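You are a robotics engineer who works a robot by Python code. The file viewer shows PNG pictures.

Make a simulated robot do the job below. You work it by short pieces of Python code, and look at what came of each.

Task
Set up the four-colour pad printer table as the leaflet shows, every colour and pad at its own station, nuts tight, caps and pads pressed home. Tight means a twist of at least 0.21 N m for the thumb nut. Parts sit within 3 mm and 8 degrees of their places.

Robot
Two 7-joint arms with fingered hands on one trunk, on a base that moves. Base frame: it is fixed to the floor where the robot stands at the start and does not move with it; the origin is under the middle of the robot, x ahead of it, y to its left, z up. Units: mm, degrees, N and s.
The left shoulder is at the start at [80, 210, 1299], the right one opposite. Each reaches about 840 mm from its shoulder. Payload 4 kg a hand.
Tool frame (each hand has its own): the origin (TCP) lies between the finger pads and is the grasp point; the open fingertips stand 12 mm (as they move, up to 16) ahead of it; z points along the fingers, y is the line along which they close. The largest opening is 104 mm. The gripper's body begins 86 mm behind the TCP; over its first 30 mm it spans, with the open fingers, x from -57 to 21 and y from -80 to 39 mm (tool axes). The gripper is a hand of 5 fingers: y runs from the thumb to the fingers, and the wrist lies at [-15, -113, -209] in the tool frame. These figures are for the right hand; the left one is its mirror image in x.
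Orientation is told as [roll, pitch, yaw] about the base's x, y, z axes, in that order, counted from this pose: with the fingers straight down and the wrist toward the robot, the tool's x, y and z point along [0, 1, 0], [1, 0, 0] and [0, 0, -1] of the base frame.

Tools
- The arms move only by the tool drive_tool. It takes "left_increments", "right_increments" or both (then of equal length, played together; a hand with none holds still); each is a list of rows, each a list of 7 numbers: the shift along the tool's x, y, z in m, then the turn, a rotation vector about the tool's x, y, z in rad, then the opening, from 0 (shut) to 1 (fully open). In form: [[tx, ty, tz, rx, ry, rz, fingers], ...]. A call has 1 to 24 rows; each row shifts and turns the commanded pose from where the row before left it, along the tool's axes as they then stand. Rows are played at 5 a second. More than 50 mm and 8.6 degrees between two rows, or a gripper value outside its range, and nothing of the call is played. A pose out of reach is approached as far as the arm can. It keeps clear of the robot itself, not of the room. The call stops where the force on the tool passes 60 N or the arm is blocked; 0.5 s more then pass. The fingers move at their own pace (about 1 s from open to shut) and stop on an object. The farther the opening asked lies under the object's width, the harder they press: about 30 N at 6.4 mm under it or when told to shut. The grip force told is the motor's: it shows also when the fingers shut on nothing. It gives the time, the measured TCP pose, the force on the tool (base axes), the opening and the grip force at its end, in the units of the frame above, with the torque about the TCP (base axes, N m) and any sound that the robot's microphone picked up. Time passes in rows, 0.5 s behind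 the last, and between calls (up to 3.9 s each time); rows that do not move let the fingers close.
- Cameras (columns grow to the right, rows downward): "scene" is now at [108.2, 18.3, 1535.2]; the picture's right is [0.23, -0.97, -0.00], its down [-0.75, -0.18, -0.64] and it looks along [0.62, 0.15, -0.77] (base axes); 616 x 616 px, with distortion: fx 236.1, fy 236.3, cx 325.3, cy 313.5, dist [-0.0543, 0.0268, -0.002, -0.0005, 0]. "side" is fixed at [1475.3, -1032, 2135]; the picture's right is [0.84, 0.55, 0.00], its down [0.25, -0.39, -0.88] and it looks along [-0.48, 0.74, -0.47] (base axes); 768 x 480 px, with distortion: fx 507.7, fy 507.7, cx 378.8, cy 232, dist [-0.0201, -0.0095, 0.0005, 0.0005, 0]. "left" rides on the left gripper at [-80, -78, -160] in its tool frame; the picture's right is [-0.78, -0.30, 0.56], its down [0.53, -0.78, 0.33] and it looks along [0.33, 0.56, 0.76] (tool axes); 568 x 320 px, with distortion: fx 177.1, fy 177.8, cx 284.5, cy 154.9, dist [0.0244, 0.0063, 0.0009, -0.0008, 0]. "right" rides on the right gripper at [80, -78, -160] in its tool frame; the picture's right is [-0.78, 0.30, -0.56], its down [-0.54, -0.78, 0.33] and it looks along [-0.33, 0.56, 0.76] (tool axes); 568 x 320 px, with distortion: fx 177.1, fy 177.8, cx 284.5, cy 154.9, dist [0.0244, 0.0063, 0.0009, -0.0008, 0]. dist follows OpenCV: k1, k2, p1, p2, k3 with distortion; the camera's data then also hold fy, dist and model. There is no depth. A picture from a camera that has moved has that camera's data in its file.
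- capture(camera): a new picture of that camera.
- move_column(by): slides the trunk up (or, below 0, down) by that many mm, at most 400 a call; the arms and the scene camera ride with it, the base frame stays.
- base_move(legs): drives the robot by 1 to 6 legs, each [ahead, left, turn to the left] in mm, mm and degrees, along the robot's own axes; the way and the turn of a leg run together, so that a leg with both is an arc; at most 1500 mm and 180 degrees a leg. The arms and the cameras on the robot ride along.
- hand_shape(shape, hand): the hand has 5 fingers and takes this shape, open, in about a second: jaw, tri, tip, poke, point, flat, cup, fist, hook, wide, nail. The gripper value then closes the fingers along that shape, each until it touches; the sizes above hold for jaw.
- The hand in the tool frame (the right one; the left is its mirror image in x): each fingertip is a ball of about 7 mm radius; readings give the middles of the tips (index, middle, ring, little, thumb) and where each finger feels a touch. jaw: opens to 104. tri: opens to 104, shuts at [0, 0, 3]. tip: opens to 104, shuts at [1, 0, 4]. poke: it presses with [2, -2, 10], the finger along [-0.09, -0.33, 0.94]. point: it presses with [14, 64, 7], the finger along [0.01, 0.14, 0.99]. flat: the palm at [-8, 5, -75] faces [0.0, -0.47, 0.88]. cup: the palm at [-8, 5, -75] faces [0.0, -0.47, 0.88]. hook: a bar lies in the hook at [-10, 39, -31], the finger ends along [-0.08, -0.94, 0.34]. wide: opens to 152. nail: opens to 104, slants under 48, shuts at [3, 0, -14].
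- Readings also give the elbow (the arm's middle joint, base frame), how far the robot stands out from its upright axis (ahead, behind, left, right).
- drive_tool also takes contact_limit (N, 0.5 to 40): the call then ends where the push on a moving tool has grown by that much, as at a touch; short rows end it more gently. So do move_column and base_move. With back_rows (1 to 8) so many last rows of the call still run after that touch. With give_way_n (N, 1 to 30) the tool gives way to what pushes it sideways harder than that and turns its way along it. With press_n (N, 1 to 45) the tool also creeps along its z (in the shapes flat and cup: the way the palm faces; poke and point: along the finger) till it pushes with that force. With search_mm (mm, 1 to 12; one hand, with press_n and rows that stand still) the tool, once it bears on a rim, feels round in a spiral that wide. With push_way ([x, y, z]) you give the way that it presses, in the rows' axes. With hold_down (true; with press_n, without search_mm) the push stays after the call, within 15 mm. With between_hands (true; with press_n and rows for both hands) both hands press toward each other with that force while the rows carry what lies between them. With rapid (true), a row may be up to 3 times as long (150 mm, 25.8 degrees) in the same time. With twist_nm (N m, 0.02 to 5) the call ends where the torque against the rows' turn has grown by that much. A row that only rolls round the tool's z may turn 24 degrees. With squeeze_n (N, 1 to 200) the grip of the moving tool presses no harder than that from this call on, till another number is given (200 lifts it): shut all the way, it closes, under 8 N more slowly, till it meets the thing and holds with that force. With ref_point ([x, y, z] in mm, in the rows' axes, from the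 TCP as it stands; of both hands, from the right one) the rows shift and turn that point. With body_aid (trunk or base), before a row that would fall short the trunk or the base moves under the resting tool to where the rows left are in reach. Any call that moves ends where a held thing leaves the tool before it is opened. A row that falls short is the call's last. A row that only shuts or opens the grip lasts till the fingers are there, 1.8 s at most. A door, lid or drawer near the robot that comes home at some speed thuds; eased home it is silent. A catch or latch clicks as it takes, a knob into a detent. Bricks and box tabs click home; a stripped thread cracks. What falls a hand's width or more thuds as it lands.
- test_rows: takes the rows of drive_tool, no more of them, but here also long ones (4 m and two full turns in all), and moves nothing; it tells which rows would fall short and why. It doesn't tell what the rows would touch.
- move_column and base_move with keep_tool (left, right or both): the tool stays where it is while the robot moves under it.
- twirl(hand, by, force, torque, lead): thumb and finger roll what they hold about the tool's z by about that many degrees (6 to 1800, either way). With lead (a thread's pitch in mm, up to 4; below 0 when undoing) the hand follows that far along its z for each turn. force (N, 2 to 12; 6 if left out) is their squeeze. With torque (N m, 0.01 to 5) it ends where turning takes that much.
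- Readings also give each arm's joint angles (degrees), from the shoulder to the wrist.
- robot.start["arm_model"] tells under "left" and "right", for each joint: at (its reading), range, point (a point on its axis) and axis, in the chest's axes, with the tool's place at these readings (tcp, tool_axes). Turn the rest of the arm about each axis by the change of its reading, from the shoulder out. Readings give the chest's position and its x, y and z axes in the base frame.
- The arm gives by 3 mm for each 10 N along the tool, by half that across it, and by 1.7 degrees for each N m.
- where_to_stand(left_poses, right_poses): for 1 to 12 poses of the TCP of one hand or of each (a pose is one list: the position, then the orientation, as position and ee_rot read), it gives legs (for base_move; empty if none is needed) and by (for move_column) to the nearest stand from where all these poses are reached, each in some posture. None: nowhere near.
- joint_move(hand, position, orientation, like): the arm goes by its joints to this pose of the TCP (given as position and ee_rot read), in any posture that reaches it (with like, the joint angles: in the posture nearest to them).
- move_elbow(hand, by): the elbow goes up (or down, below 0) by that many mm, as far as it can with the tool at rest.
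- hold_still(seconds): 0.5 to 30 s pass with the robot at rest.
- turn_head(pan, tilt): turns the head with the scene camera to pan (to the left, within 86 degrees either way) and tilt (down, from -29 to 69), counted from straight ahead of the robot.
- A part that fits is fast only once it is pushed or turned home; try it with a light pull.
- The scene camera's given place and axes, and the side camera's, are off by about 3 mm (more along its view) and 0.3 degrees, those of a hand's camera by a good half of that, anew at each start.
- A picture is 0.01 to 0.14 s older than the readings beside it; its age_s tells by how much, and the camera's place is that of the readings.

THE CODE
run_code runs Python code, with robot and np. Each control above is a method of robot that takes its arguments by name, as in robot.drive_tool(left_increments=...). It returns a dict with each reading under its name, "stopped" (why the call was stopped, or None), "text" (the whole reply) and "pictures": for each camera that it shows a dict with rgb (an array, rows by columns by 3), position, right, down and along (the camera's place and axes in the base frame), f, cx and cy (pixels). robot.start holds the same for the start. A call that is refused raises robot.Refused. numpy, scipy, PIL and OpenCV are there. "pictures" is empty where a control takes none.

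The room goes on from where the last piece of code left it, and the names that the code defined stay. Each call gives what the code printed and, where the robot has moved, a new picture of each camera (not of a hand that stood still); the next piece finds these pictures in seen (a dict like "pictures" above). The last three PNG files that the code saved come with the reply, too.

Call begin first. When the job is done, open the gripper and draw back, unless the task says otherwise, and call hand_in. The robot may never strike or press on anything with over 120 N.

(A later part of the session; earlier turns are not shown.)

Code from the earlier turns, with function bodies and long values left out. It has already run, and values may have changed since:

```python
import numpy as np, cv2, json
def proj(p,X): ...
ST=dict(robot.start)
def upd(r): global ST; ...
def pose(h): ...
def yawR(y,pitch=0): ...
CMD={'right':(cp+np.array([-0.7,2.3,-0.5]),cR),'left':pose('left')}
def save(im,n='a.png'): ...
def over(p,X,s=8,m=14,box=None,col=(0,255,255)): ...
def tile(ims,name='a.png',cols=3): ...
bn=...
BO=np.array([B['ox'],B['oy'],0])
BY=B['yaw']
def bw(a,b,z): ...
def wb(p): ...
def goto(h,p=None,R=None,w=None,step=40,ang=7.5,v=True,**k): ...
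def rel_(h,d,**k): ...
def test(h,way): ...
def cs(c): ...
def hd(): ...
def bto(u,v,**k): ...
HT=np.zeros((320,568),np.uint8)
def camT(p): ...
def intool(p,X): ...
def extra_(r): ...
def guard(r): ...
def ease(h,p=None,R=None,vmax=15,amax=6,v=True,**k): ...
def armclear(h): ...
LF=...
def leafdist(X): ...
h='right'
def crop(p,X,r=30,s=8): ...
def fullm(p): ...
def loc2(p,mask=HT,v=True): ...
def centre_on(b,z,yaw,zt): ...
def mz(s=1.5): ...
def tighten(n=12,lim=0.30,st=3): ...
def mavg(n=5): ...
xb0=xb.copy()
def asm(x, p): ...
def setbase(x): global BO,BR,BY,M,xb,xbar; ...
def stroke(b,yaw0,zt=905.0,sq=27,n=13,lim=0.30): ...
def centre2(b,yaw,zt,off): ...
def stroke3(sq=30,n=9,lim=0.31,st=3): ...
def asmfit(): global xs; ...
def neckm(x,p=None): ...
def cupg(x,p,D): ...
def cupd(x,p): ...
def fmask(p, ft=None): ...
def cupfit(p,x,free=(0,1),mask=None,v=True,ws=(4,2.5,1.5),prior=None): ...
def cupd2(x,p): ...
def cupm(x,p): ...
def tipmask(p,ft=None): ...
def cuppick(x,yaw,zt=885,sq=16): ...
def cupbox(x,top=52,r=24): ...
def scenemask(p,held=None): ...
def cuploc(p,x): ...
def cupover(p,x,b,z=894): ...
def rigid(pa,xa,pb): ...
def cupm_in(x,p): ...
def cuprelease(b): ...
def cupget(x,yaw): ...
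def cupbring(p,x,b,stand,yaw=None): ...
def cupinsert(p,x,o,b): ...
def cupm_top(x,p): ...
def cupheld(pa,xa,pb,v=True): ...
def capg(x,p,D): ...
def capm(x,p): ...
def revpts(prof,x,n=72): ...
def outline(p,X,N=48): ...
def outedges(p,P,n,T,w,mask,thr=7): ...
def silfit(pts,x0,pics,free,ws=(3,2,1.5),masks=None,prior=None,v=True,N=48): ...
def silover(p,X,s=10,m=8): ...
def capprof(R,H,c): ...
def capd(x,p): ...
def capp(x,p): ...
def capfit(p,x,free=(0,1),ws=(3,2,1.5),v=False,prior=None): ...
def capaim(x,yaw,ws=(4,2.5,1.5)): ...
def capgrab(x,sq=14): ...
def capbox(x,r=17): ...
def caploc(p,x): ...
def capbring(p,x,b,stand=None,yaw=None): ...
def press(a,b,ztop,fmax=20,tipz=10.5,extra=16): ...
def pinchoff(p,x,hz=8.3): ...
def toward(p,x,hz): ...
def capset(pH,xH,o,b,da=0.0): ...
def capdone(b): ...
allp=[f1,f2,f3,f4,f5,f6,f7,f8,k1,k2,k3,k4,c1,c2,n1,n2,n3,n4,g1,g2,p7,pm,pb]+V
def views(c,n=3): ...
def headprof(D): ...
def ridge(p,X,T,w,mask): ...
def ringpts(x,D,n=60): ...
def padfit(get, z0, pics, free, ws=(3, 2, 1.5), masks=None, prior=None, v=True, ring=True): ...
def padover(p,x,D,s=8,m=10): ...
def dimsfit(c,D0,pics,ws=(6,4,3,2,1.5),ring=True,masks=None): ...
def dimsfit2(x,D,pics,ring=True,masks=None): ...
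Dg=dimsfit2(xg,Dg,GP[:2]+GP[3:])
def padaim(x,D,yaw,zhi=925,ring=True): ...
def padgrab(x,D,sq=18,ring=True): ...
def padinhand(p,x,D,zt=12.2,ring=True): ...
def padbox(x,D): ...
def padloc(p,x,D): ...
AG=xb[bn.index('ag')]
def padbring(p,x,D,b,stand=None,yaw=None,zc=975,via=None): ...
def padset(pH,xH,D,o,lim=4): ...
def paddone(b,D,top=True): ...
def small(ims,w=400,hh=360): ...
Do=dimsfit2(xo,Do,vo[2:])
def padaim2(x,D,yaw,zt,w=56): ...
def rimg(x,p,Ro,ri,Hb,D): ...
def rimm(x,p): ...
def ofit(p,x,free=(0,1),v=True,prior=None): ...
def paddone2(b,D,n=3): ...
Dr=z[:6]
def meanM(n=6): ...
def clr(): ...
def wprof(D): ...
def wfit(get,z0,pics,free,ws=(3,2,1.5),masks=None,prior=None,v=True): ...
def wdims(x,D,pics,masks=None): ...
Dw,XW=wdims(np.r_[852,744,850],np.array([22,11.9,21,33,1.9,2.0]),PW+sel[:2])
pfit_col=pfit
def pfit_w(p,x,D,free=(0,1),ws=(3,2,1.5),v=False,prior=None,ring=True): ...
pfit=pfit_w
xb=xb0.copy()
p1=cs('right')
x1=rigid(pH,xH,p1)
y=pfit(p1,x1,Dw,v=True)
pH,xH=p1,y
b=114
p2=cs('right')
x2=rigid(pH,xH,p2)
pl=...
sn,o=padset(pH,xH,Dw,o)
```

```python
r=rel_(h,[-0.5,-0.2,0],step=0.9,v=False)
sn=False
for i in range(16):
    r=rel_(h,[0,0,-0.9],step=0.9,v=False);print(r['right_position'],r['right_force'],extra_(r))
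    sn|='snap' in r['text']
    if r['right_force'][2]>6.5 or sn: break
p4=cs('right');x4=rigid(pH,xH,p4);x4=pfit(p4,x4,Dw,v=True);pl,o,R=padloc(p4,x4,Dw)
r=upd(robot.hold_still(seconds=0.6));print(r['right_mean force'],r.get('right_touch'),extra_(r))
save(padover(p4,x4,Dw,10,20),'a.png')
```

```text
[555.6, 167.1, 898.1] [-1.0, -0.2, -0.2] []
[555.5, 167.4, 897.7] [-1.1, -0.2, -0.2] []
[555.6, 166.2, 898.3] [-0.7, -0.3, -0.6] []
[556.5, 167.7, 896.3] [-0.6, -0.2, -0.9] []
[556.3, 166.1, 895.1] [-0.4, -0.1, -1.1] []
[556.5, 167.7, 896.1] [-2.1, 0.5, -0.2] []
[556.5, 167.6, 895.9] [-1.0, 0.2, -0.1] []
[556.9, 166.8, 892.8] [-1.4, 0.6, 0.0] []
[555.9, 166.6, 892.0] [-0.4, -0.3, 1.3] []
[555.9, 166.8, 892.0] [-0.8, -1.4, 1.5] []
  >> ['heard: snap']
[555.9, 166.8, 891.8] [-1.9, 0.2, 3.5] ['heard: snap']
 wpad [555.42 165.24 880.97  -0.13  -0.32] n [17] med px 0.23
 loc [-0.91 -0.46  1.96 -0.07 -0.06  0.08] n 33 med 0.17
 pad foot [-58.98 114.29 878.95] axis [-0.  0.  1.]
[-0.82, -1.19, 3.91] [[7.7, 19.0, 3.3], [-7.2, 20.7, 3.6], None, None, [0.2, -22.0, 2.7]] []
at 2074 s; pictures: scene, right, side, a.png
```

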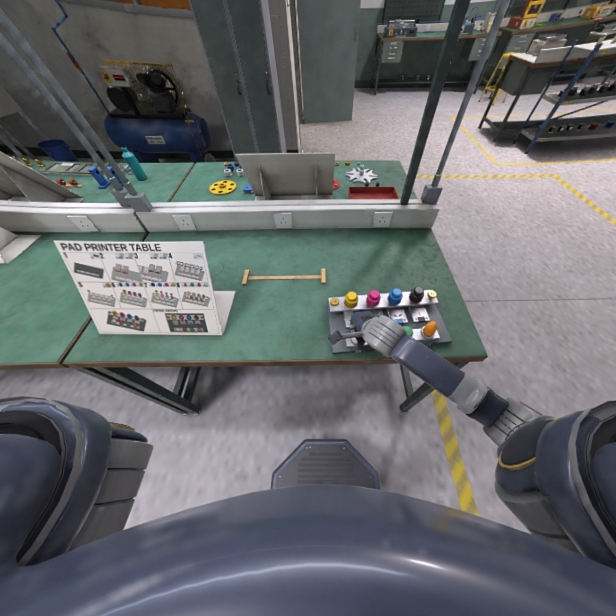

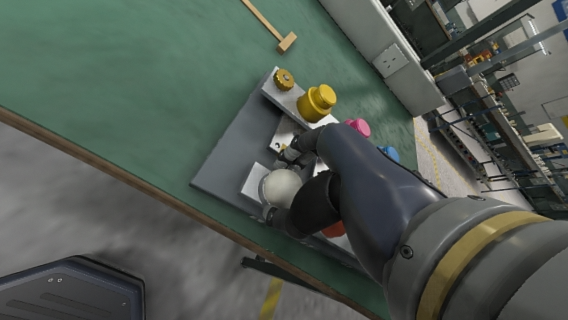

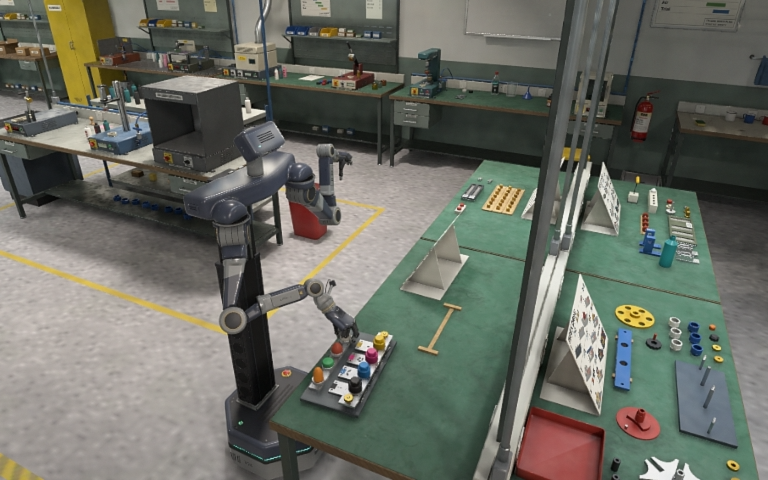

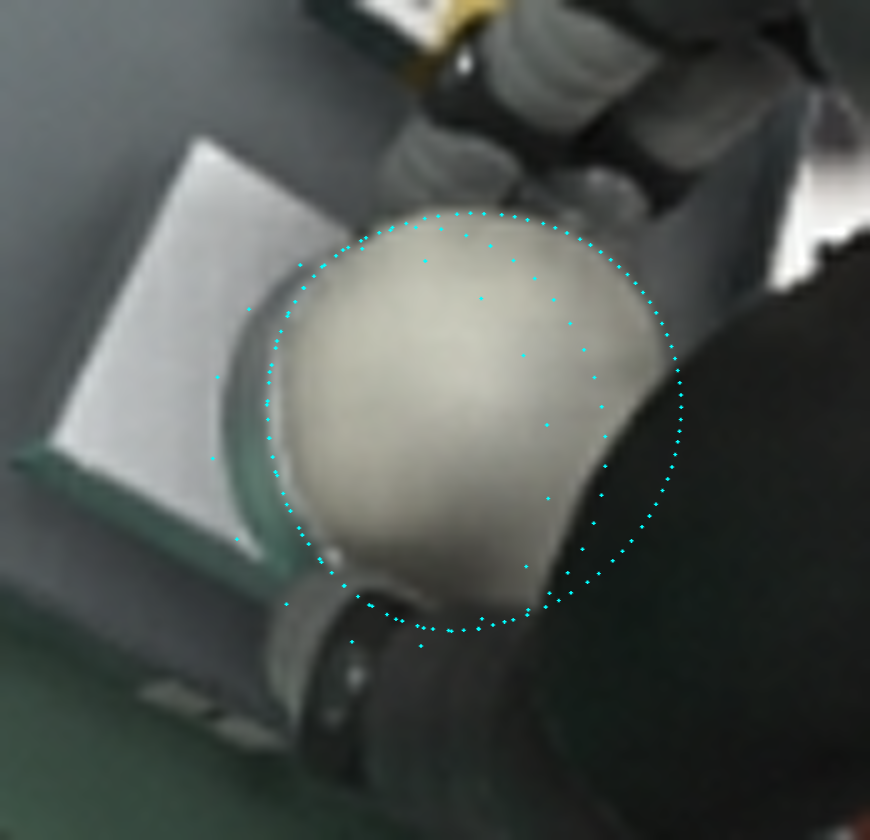

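```python
pl=paddone2(114,Dw,n=2)
FV=[pl]
goto(h,np.r_[CMD[h][0][:2],990],step=12,v=False)
p=cs('right');pl=loc2(p,scenemask(p));FV.append(pl)
save(over(pl,fullm(pl)[0],s=3,box=(120,50,440,320)),'b.png')
```

```text
push [-0.8, -0.4, 7.8] [555.6, 166.5, 891.6] []
push [-2.5, -1.6, 9.9] [555.7, 166.0, 891.2] []
 loc [-0.3  -0.51  0.54  0.01  0.01  0.05] n 49 med 0.15
 loc [ 0.34 -0.21  0.87 -0.01  0.08 -0.01] n 49 med 0.17
at 2085 s; pictures: scene, right, side, b.png
```

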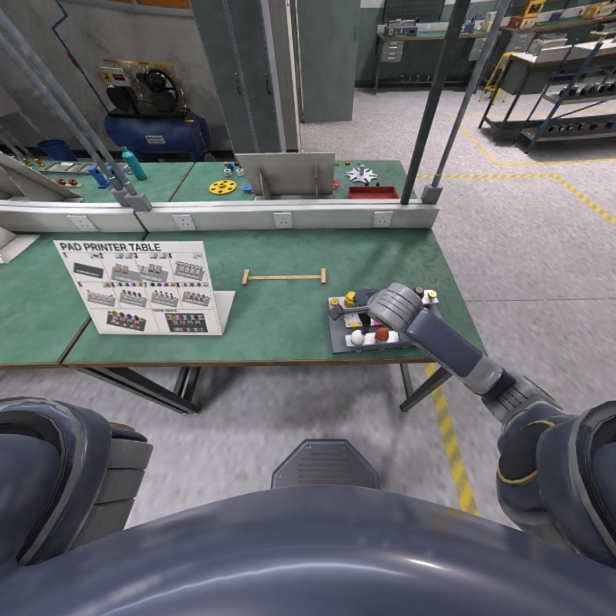

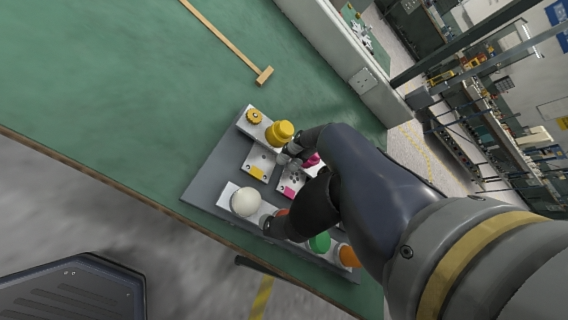

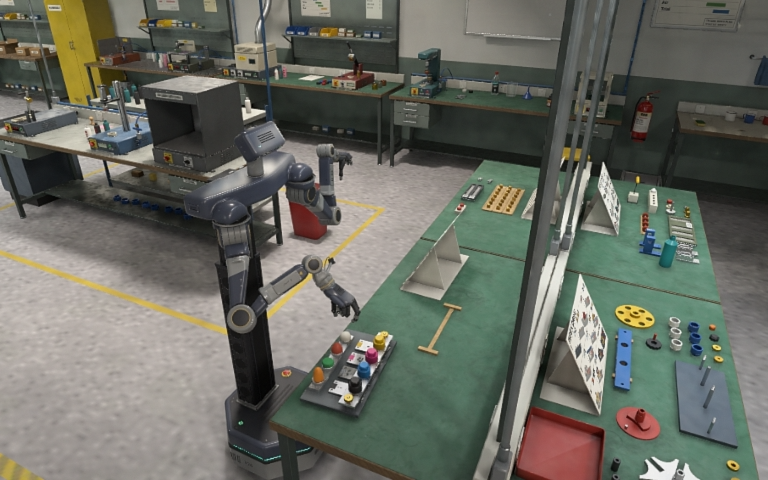

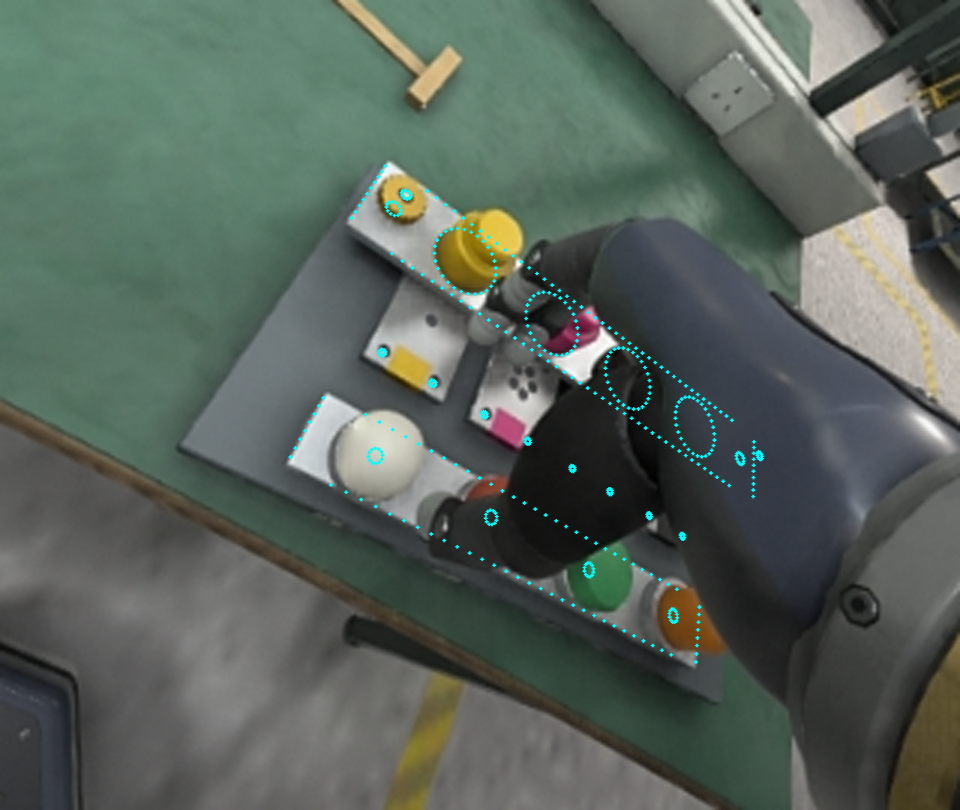

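```python
pfit=pfit_col
goto(h,np.r_[CMD[h][0][:2],1010],step=12,v=False)
def look(a,b,z,yaw=None,R=None):
    guard(goto(h,bw(a,b,z),yawR(BY if yaw is None else yaw) if R is None else R,step=18,v=False))
    p=cs('right');pl=loc2(p,scenemask(p));FV.append(pl);return pl
look(-40,-60,1005);look(-20,-200,1005)
guard(bto(-540,330))
way=[(bw(-130,-200,985),yawR(BY),None),(bw(-210,-120,930),yawR(BY),None),(bw(-210,20,930),yawR(BY),None)]
print(wb(pose(h)[0]));test(h,way)
tile([crop(q,bw(0,0,880),170,3) if False else over(q,np.zeros((0,3)),s=2,box=(0,0,420,320)) for q in FV[-2:]],'a.png',2)
```

```text
loc [ 0.28 -2.    0.39  0.01  0.05  0.02] n 127 med 0.15
 loc [-0.62 -0.37  0.42  0.   -0.06 -0.03] n 109 med 0.08
base [-41.7, 64.6, 7.4] [-537.14  325.49] None
[-176.84 -308.06 1006.3 ]
every row is in reach
right fingertips at the last pose, as now bent (base frame): [[462.0, 59.0, 925.0], [466.0, 42.0, 925.0], [428.0, 17.0, 984.0], [429.0, 6.0, 991.0], [393.0, 35.0, 926.0]]
at 2095 s; pictures: scene, right, left, side, a.png
```

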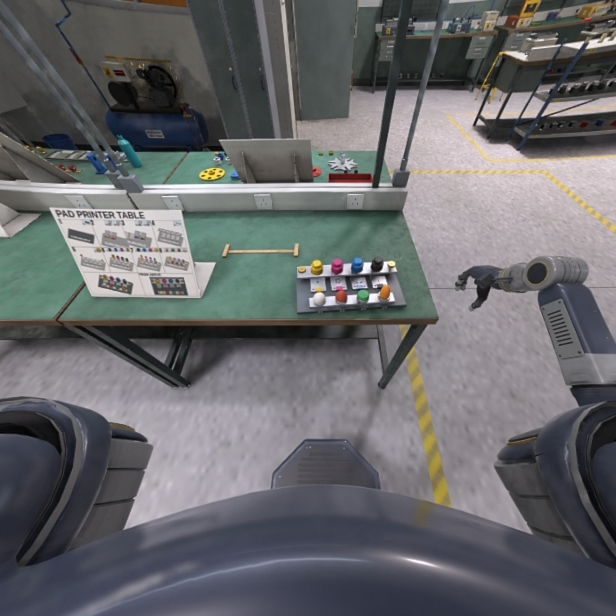

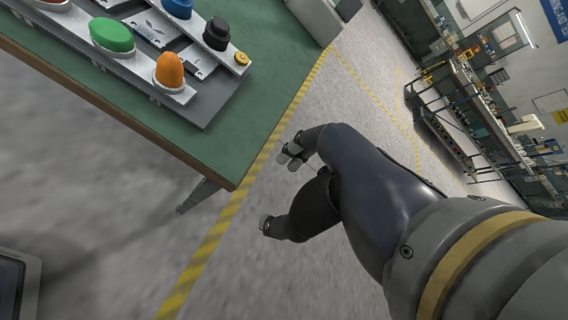

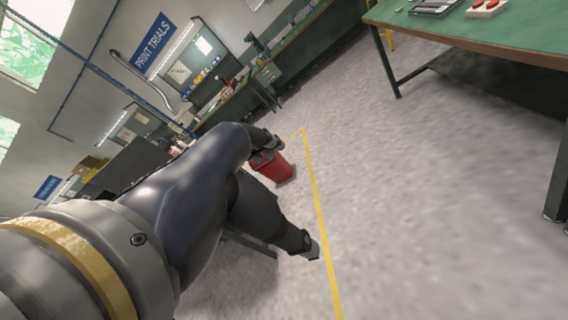

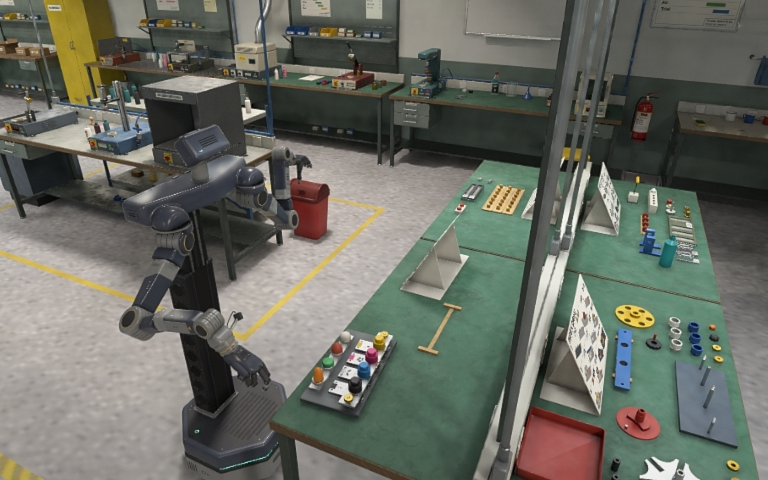

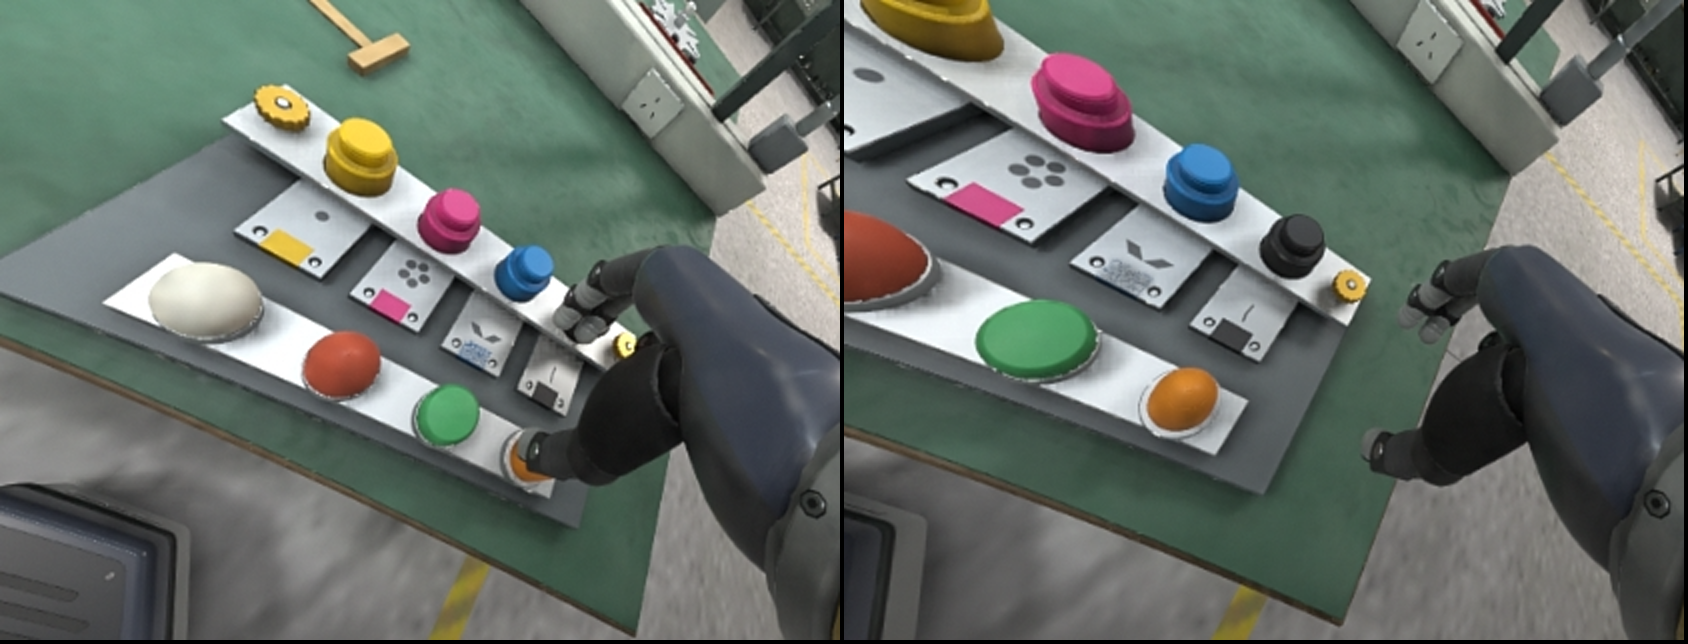

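```python
look(-200,-200,985);look(-215,-150,900);look(-225,-70,880);look(-225,20,880)
ims=[over(q,np.zeros((0,3)),s=2,box=(0,0,420,280)) for q in FV[-4:]]
tile(ims,'a.png',2)
res_={}
for nm,b,D,f in (('white',114,Dw,wfit),('red',38,Dr,padfit),('green',-38,Dg,padfit),('orange',-114,Do,padfit)):
    x=np.r_[bw(AG,b,878),0,0];P_=[]
    for q in FV:
        u=proj(q,bw(AG,b,900)[None])[0]
        if 25<u[0]<540 and 25<u[1]<295 and not cv2.dilate((HT|tipmask(q)).astype(np.uint8),np.ones((25,25),np.uint8))[int(u[1]),int(u[0])]: P_.append(q)
    z=f(lambda z,j:(z,D),x,P_,[0,1,2],ws=(2.5,2,1.5),masks=[HT|tipmask(q) for q in P_],v=False)
    print(nm,len(P_),wb(z[:3]));res_[nm]=(z,D,P_)
```

```text
loc [ 0.24 -0.88  0.34  0.02  0.02  0.01] n 59 med 0.12
 loc [-0.05 -0.86  0.67 -0.02 -0.08 -0.08] n 44 med 0.18
 loc [ 0.63 -1.37  0.37 -0.03 -0.09  0.05] n 35 med 0.18
 loc [-0.41 -0.62  0.04 -0.01 -0.13 -0.05] n 49 med 0.18
white 2 [-57.93 113.85 877.22]
red 4 [-58.35  37.78 878.42]
green 5 [-58.51 -38.34 878.24]
orange 3 [ -57.79 -114.05  879.02]
at 2105 s; pictures: scene, right, side, a.png
```

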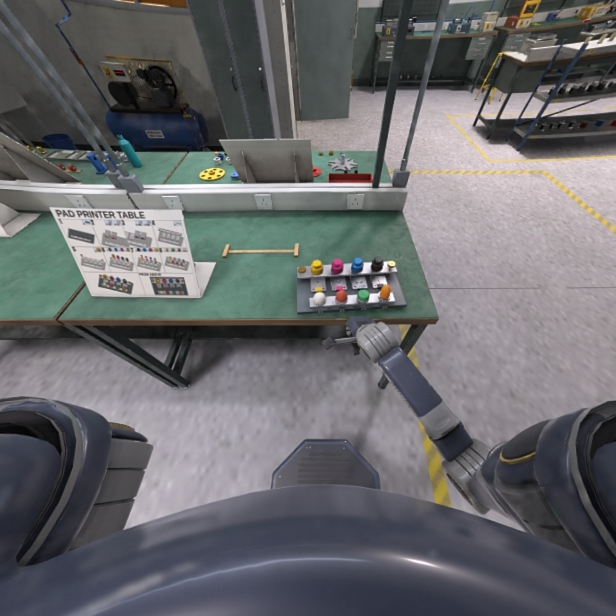

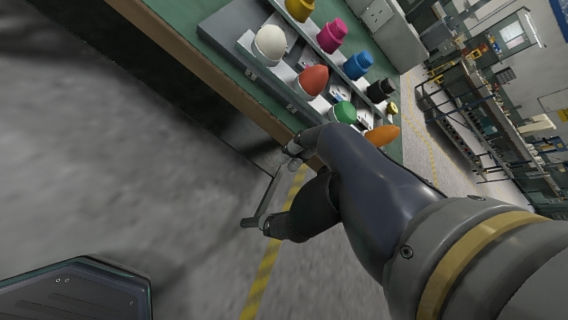

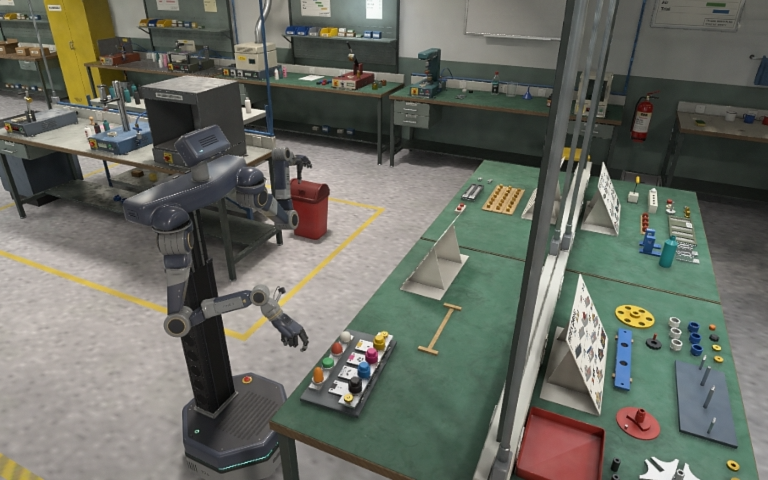

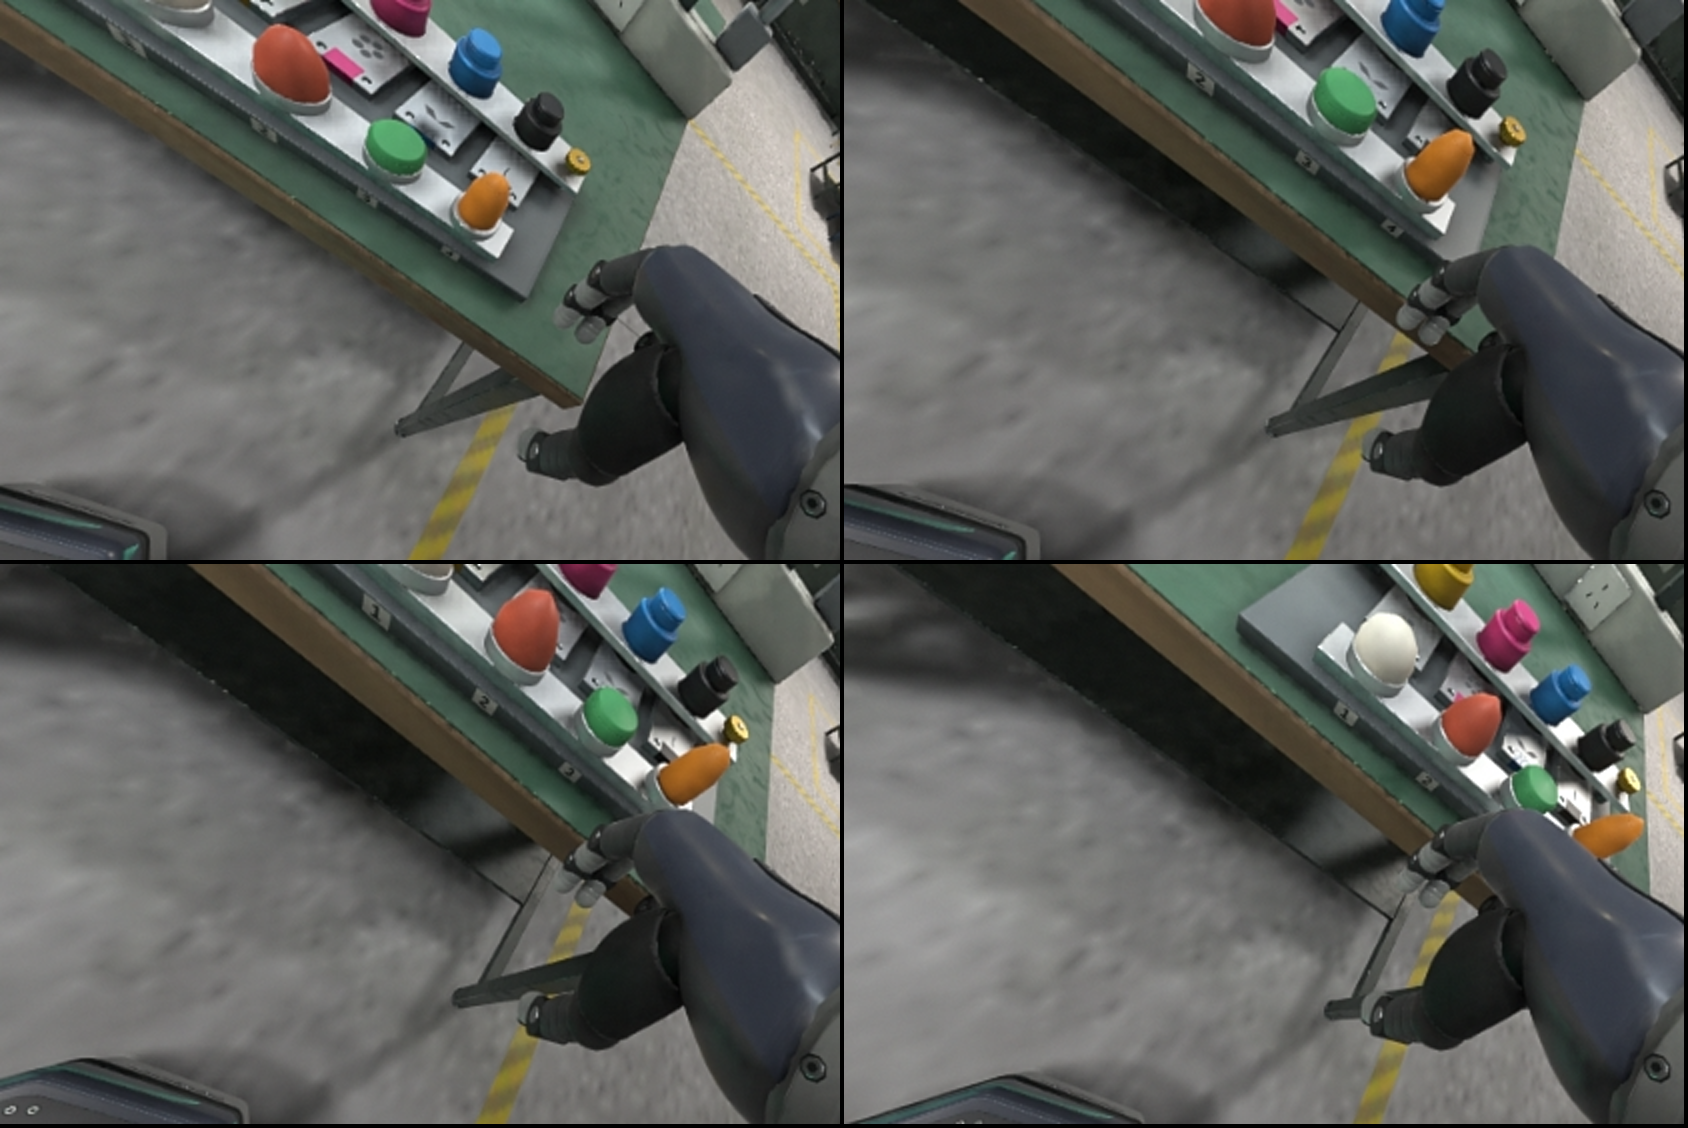

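```python
def zoom(q,X,r=28,s=8):
    u=proj(q,np.array(X)[None])[0];x0,y0=int(u[0])-r,int(u[1])-r;im=np.array(q['rgb'])
    im=np.pad(im,((r,r),(r,r),(0,0)));c=im[y0+r:y0+3*r,x0+r:x0+3*r]
    return cv2.resize(c,None,fx=s,fy=s,interpolation=cv2.INTER_CUBIC)
ims=[zoom(FV[-1],bw(AG,114,890)),zoom(FV[-2],bw(AG,38,890)),zoom(FV[-3],bw(AG,-38,890)),zoom(FV[-3],bw(AG,-114,890)),
     zoom(FV[-1],bw(AG,38,890)),zoom(FV[-2],bw(AG,-38,890)),zoom(FV[-2],bw(AG,-114,890)),zoom(FV[-4],bw(AG,-114,890))]
tile(ims,'a.png',4)
import os
print([f for f in os.listdir('.') if f.endswith('.png')])
c0=LF.mean(0);best=[]
for i,q in enumerate(allp):
    cc=camT(q)[0];d=c0-cc
    if cc[0]<c0[0]-80 and d@np.array(q['along'])>0.75*np.linalg.norm(d): best.append((round(float(np.linalg.norm(d))),i,q['rgb'].shape))
print(sorted(best)[:10])
```

```text
['a.png', 'c.png', 'b.png']
[]
at 2105 s; pictures: a.png
```

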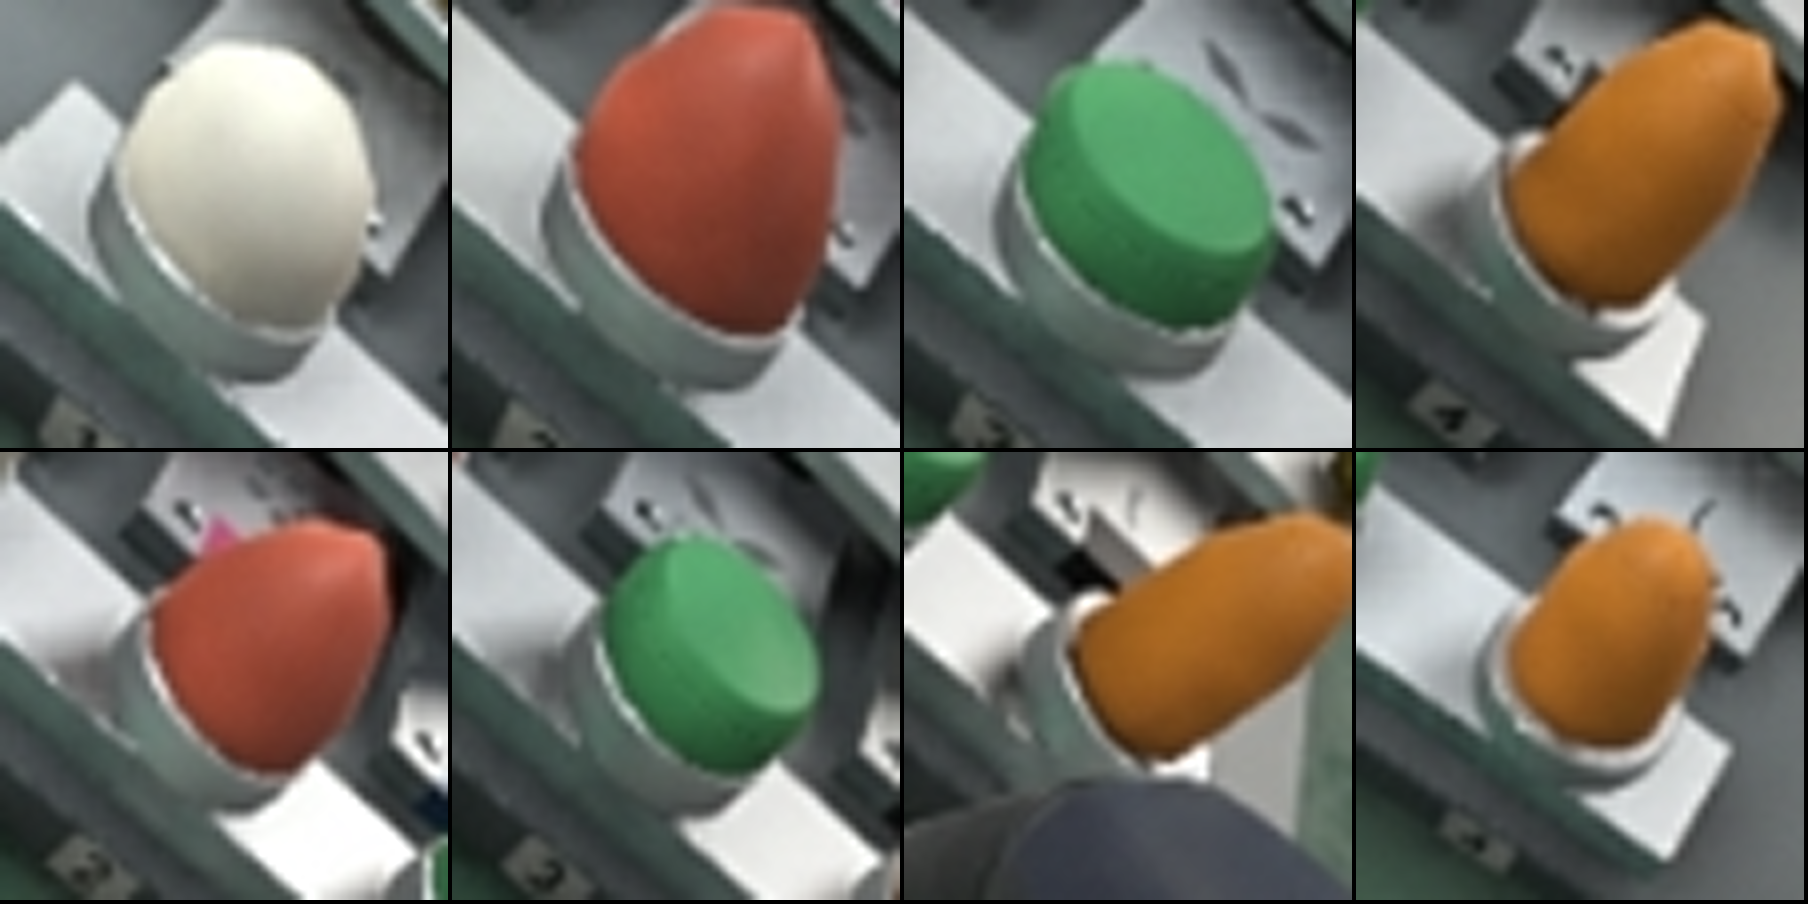

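```python
guard(goto(h,bw(-260,0,990),yawR(BY),step=18,v=False))
guard(bto(-560,700));guard(bto(-560,1080));print(pose(h)[0],armclear(h))
c0=LF.mean(0);print(c0)
LP=[]
for tgt in ([375,700,985],[365,830,985]):
    print(leafdist(np.array([tgt],float)))
    guard(goto(h,tgt,yawR(25),step=18,v=False));LP.append(cs('right'));print(armclear(h))
print(LF[0],LF[15],LF[-16],LF[-1])
tile([over(q,np.zeros((0,3)),s=3,box=(0,0,520,280)) for q in LP],'a.png',1)
```

```text
base [-114.2, 433.4, 7.6] [-562.85  700.47] None
base [-152.3, 799.3, 7.2] [-554.79 1068.26] None
[270.8 747.1 989.4] 279.1178440665299
[591.42 822.76 988.65]
188.52072568923157
189.75852185981498
188.12701335521967
190.4998743420698
[532.26 600.3  867.07] [507.35 869.71 861.99] [ 650.64  997.17 1112.02] [ 656.73  696.63 1085.  ]
at 2119 s; pictures: scene, right, left, side, a.png
```

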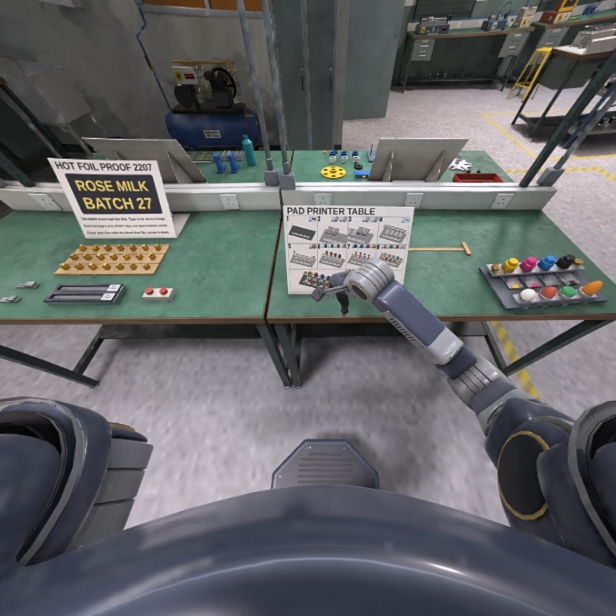

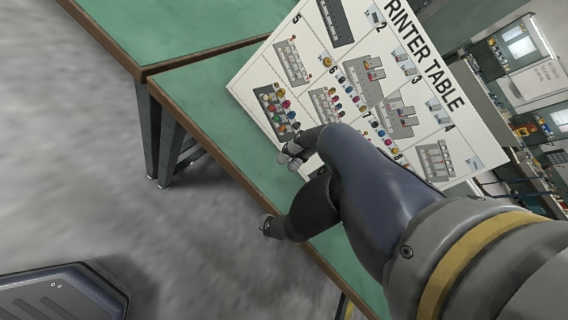

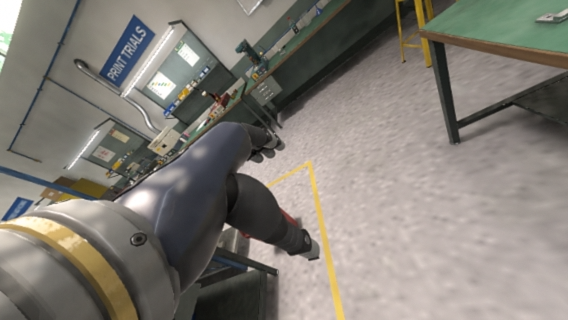

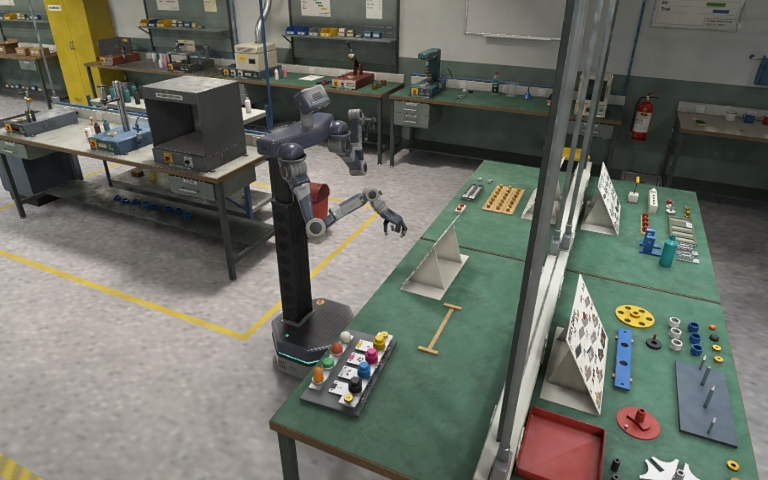

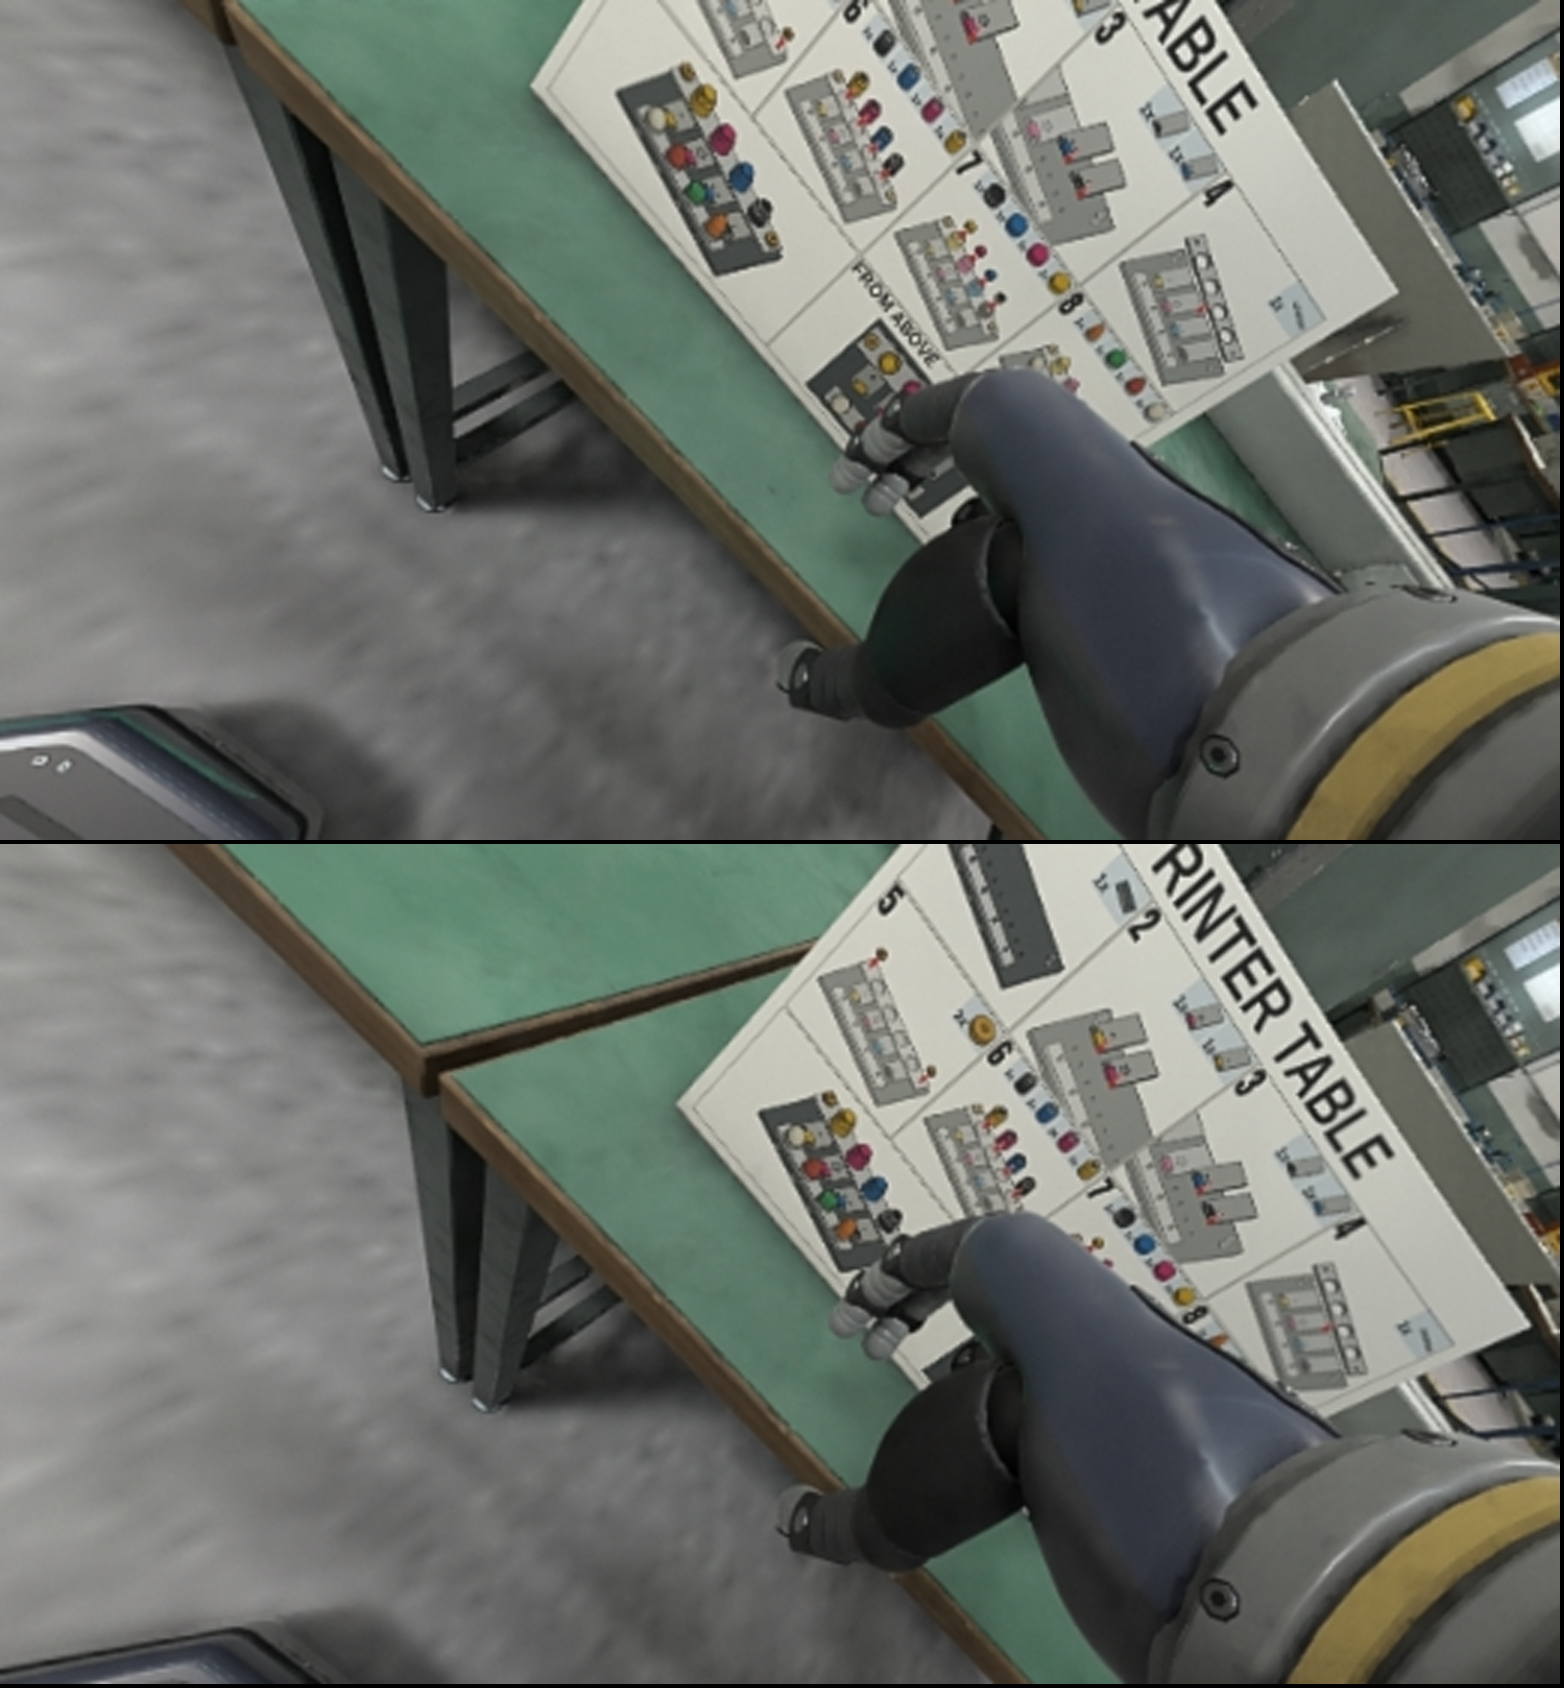

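```python
guard(goto(h,[270,720,1020],yawR(BY),w=1.0,step=18,v=False))
guard(bto(-560,720));guard(bto(-540,400))
r=upd(robot.hold_still(seconds=3));print(r['text'])
q=cs('scene');save(zoom(q,bw(0,0,890),r=75,s=7),'a.png')
```

```text
base [-113.7, 463.6, 7.5] [-558.57  730.37] None
base [-58.3, 133.2, 6.8] [-545.01  395.63] None
time: 2131.6
left_position: [-116.8, 815.4, 1220.1]
left_ee_rot: [-0.1, -20.1, 102.0]
left_force: [0.9, 0.3, -0.5]
left_mean force: [0.11, -0.08, -0.08]
left_moment: [0.0, 0.0, 0.01]
left_width: 96.4
left_grip_force: 0.1
left_shape: jaw
left_fingertips: [[-7.1, 59.4, 3.8], [11.1, 58.8, 4.2], [26.1, 60.4, -0.3], [43.9, 56.6, -18.2], [0.5, -58.5, 2.1]]
left_joint angles: [91.4, 49.8, 11.3, 110.7, -1.6, -103.0, -9.5]
left_elbow: [-31.1, 566.6, 1093.5]
right_position: [365.3, 51.7, 1019.3]
right_ee_rot: [0.2, 0.3, 12.5]
right_force: [-0.3, -0.9, -0.1]
right_mean force: [-0.05, 0.0, 0.03]
right_moment: [-0.01, 0.01, 0.01]
right_width: 94.3
right_grip_force: 0.0
right_shape: tri
right_fingertips: [[8.8, 58.3, 1.8], [-8.7, 59.1, 3.8], [-25.0, -7.3, -54.2], [-35.9, -8.1, -61.7], [0.1, -59.3, 1.3]]
right_joint angles: [51.9, 26.3, -74.8, 126.1, 11.6, -97.2, 29.1]
right_elbow: [124.6, -169.7, 1030.6]
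trunk travel left (down, up): [-677.0, 163.0]
robot x, y, heading: [-58.3, 133.2, 6.8]
stands out: [490.0, 270.0, 751.0, 390.0]
chest position: [-56.8, 133.5, 1301.2]
chest axes: [[0.9926, 0.1215, -0.0011], [-0.1215, 0.9926, -0.001], [0.001, 0.0011, 1.0]]
head pan, tilt: [0.1, 55.0]
at 2132 s; pictures: scene, right, left, side, a.png
```

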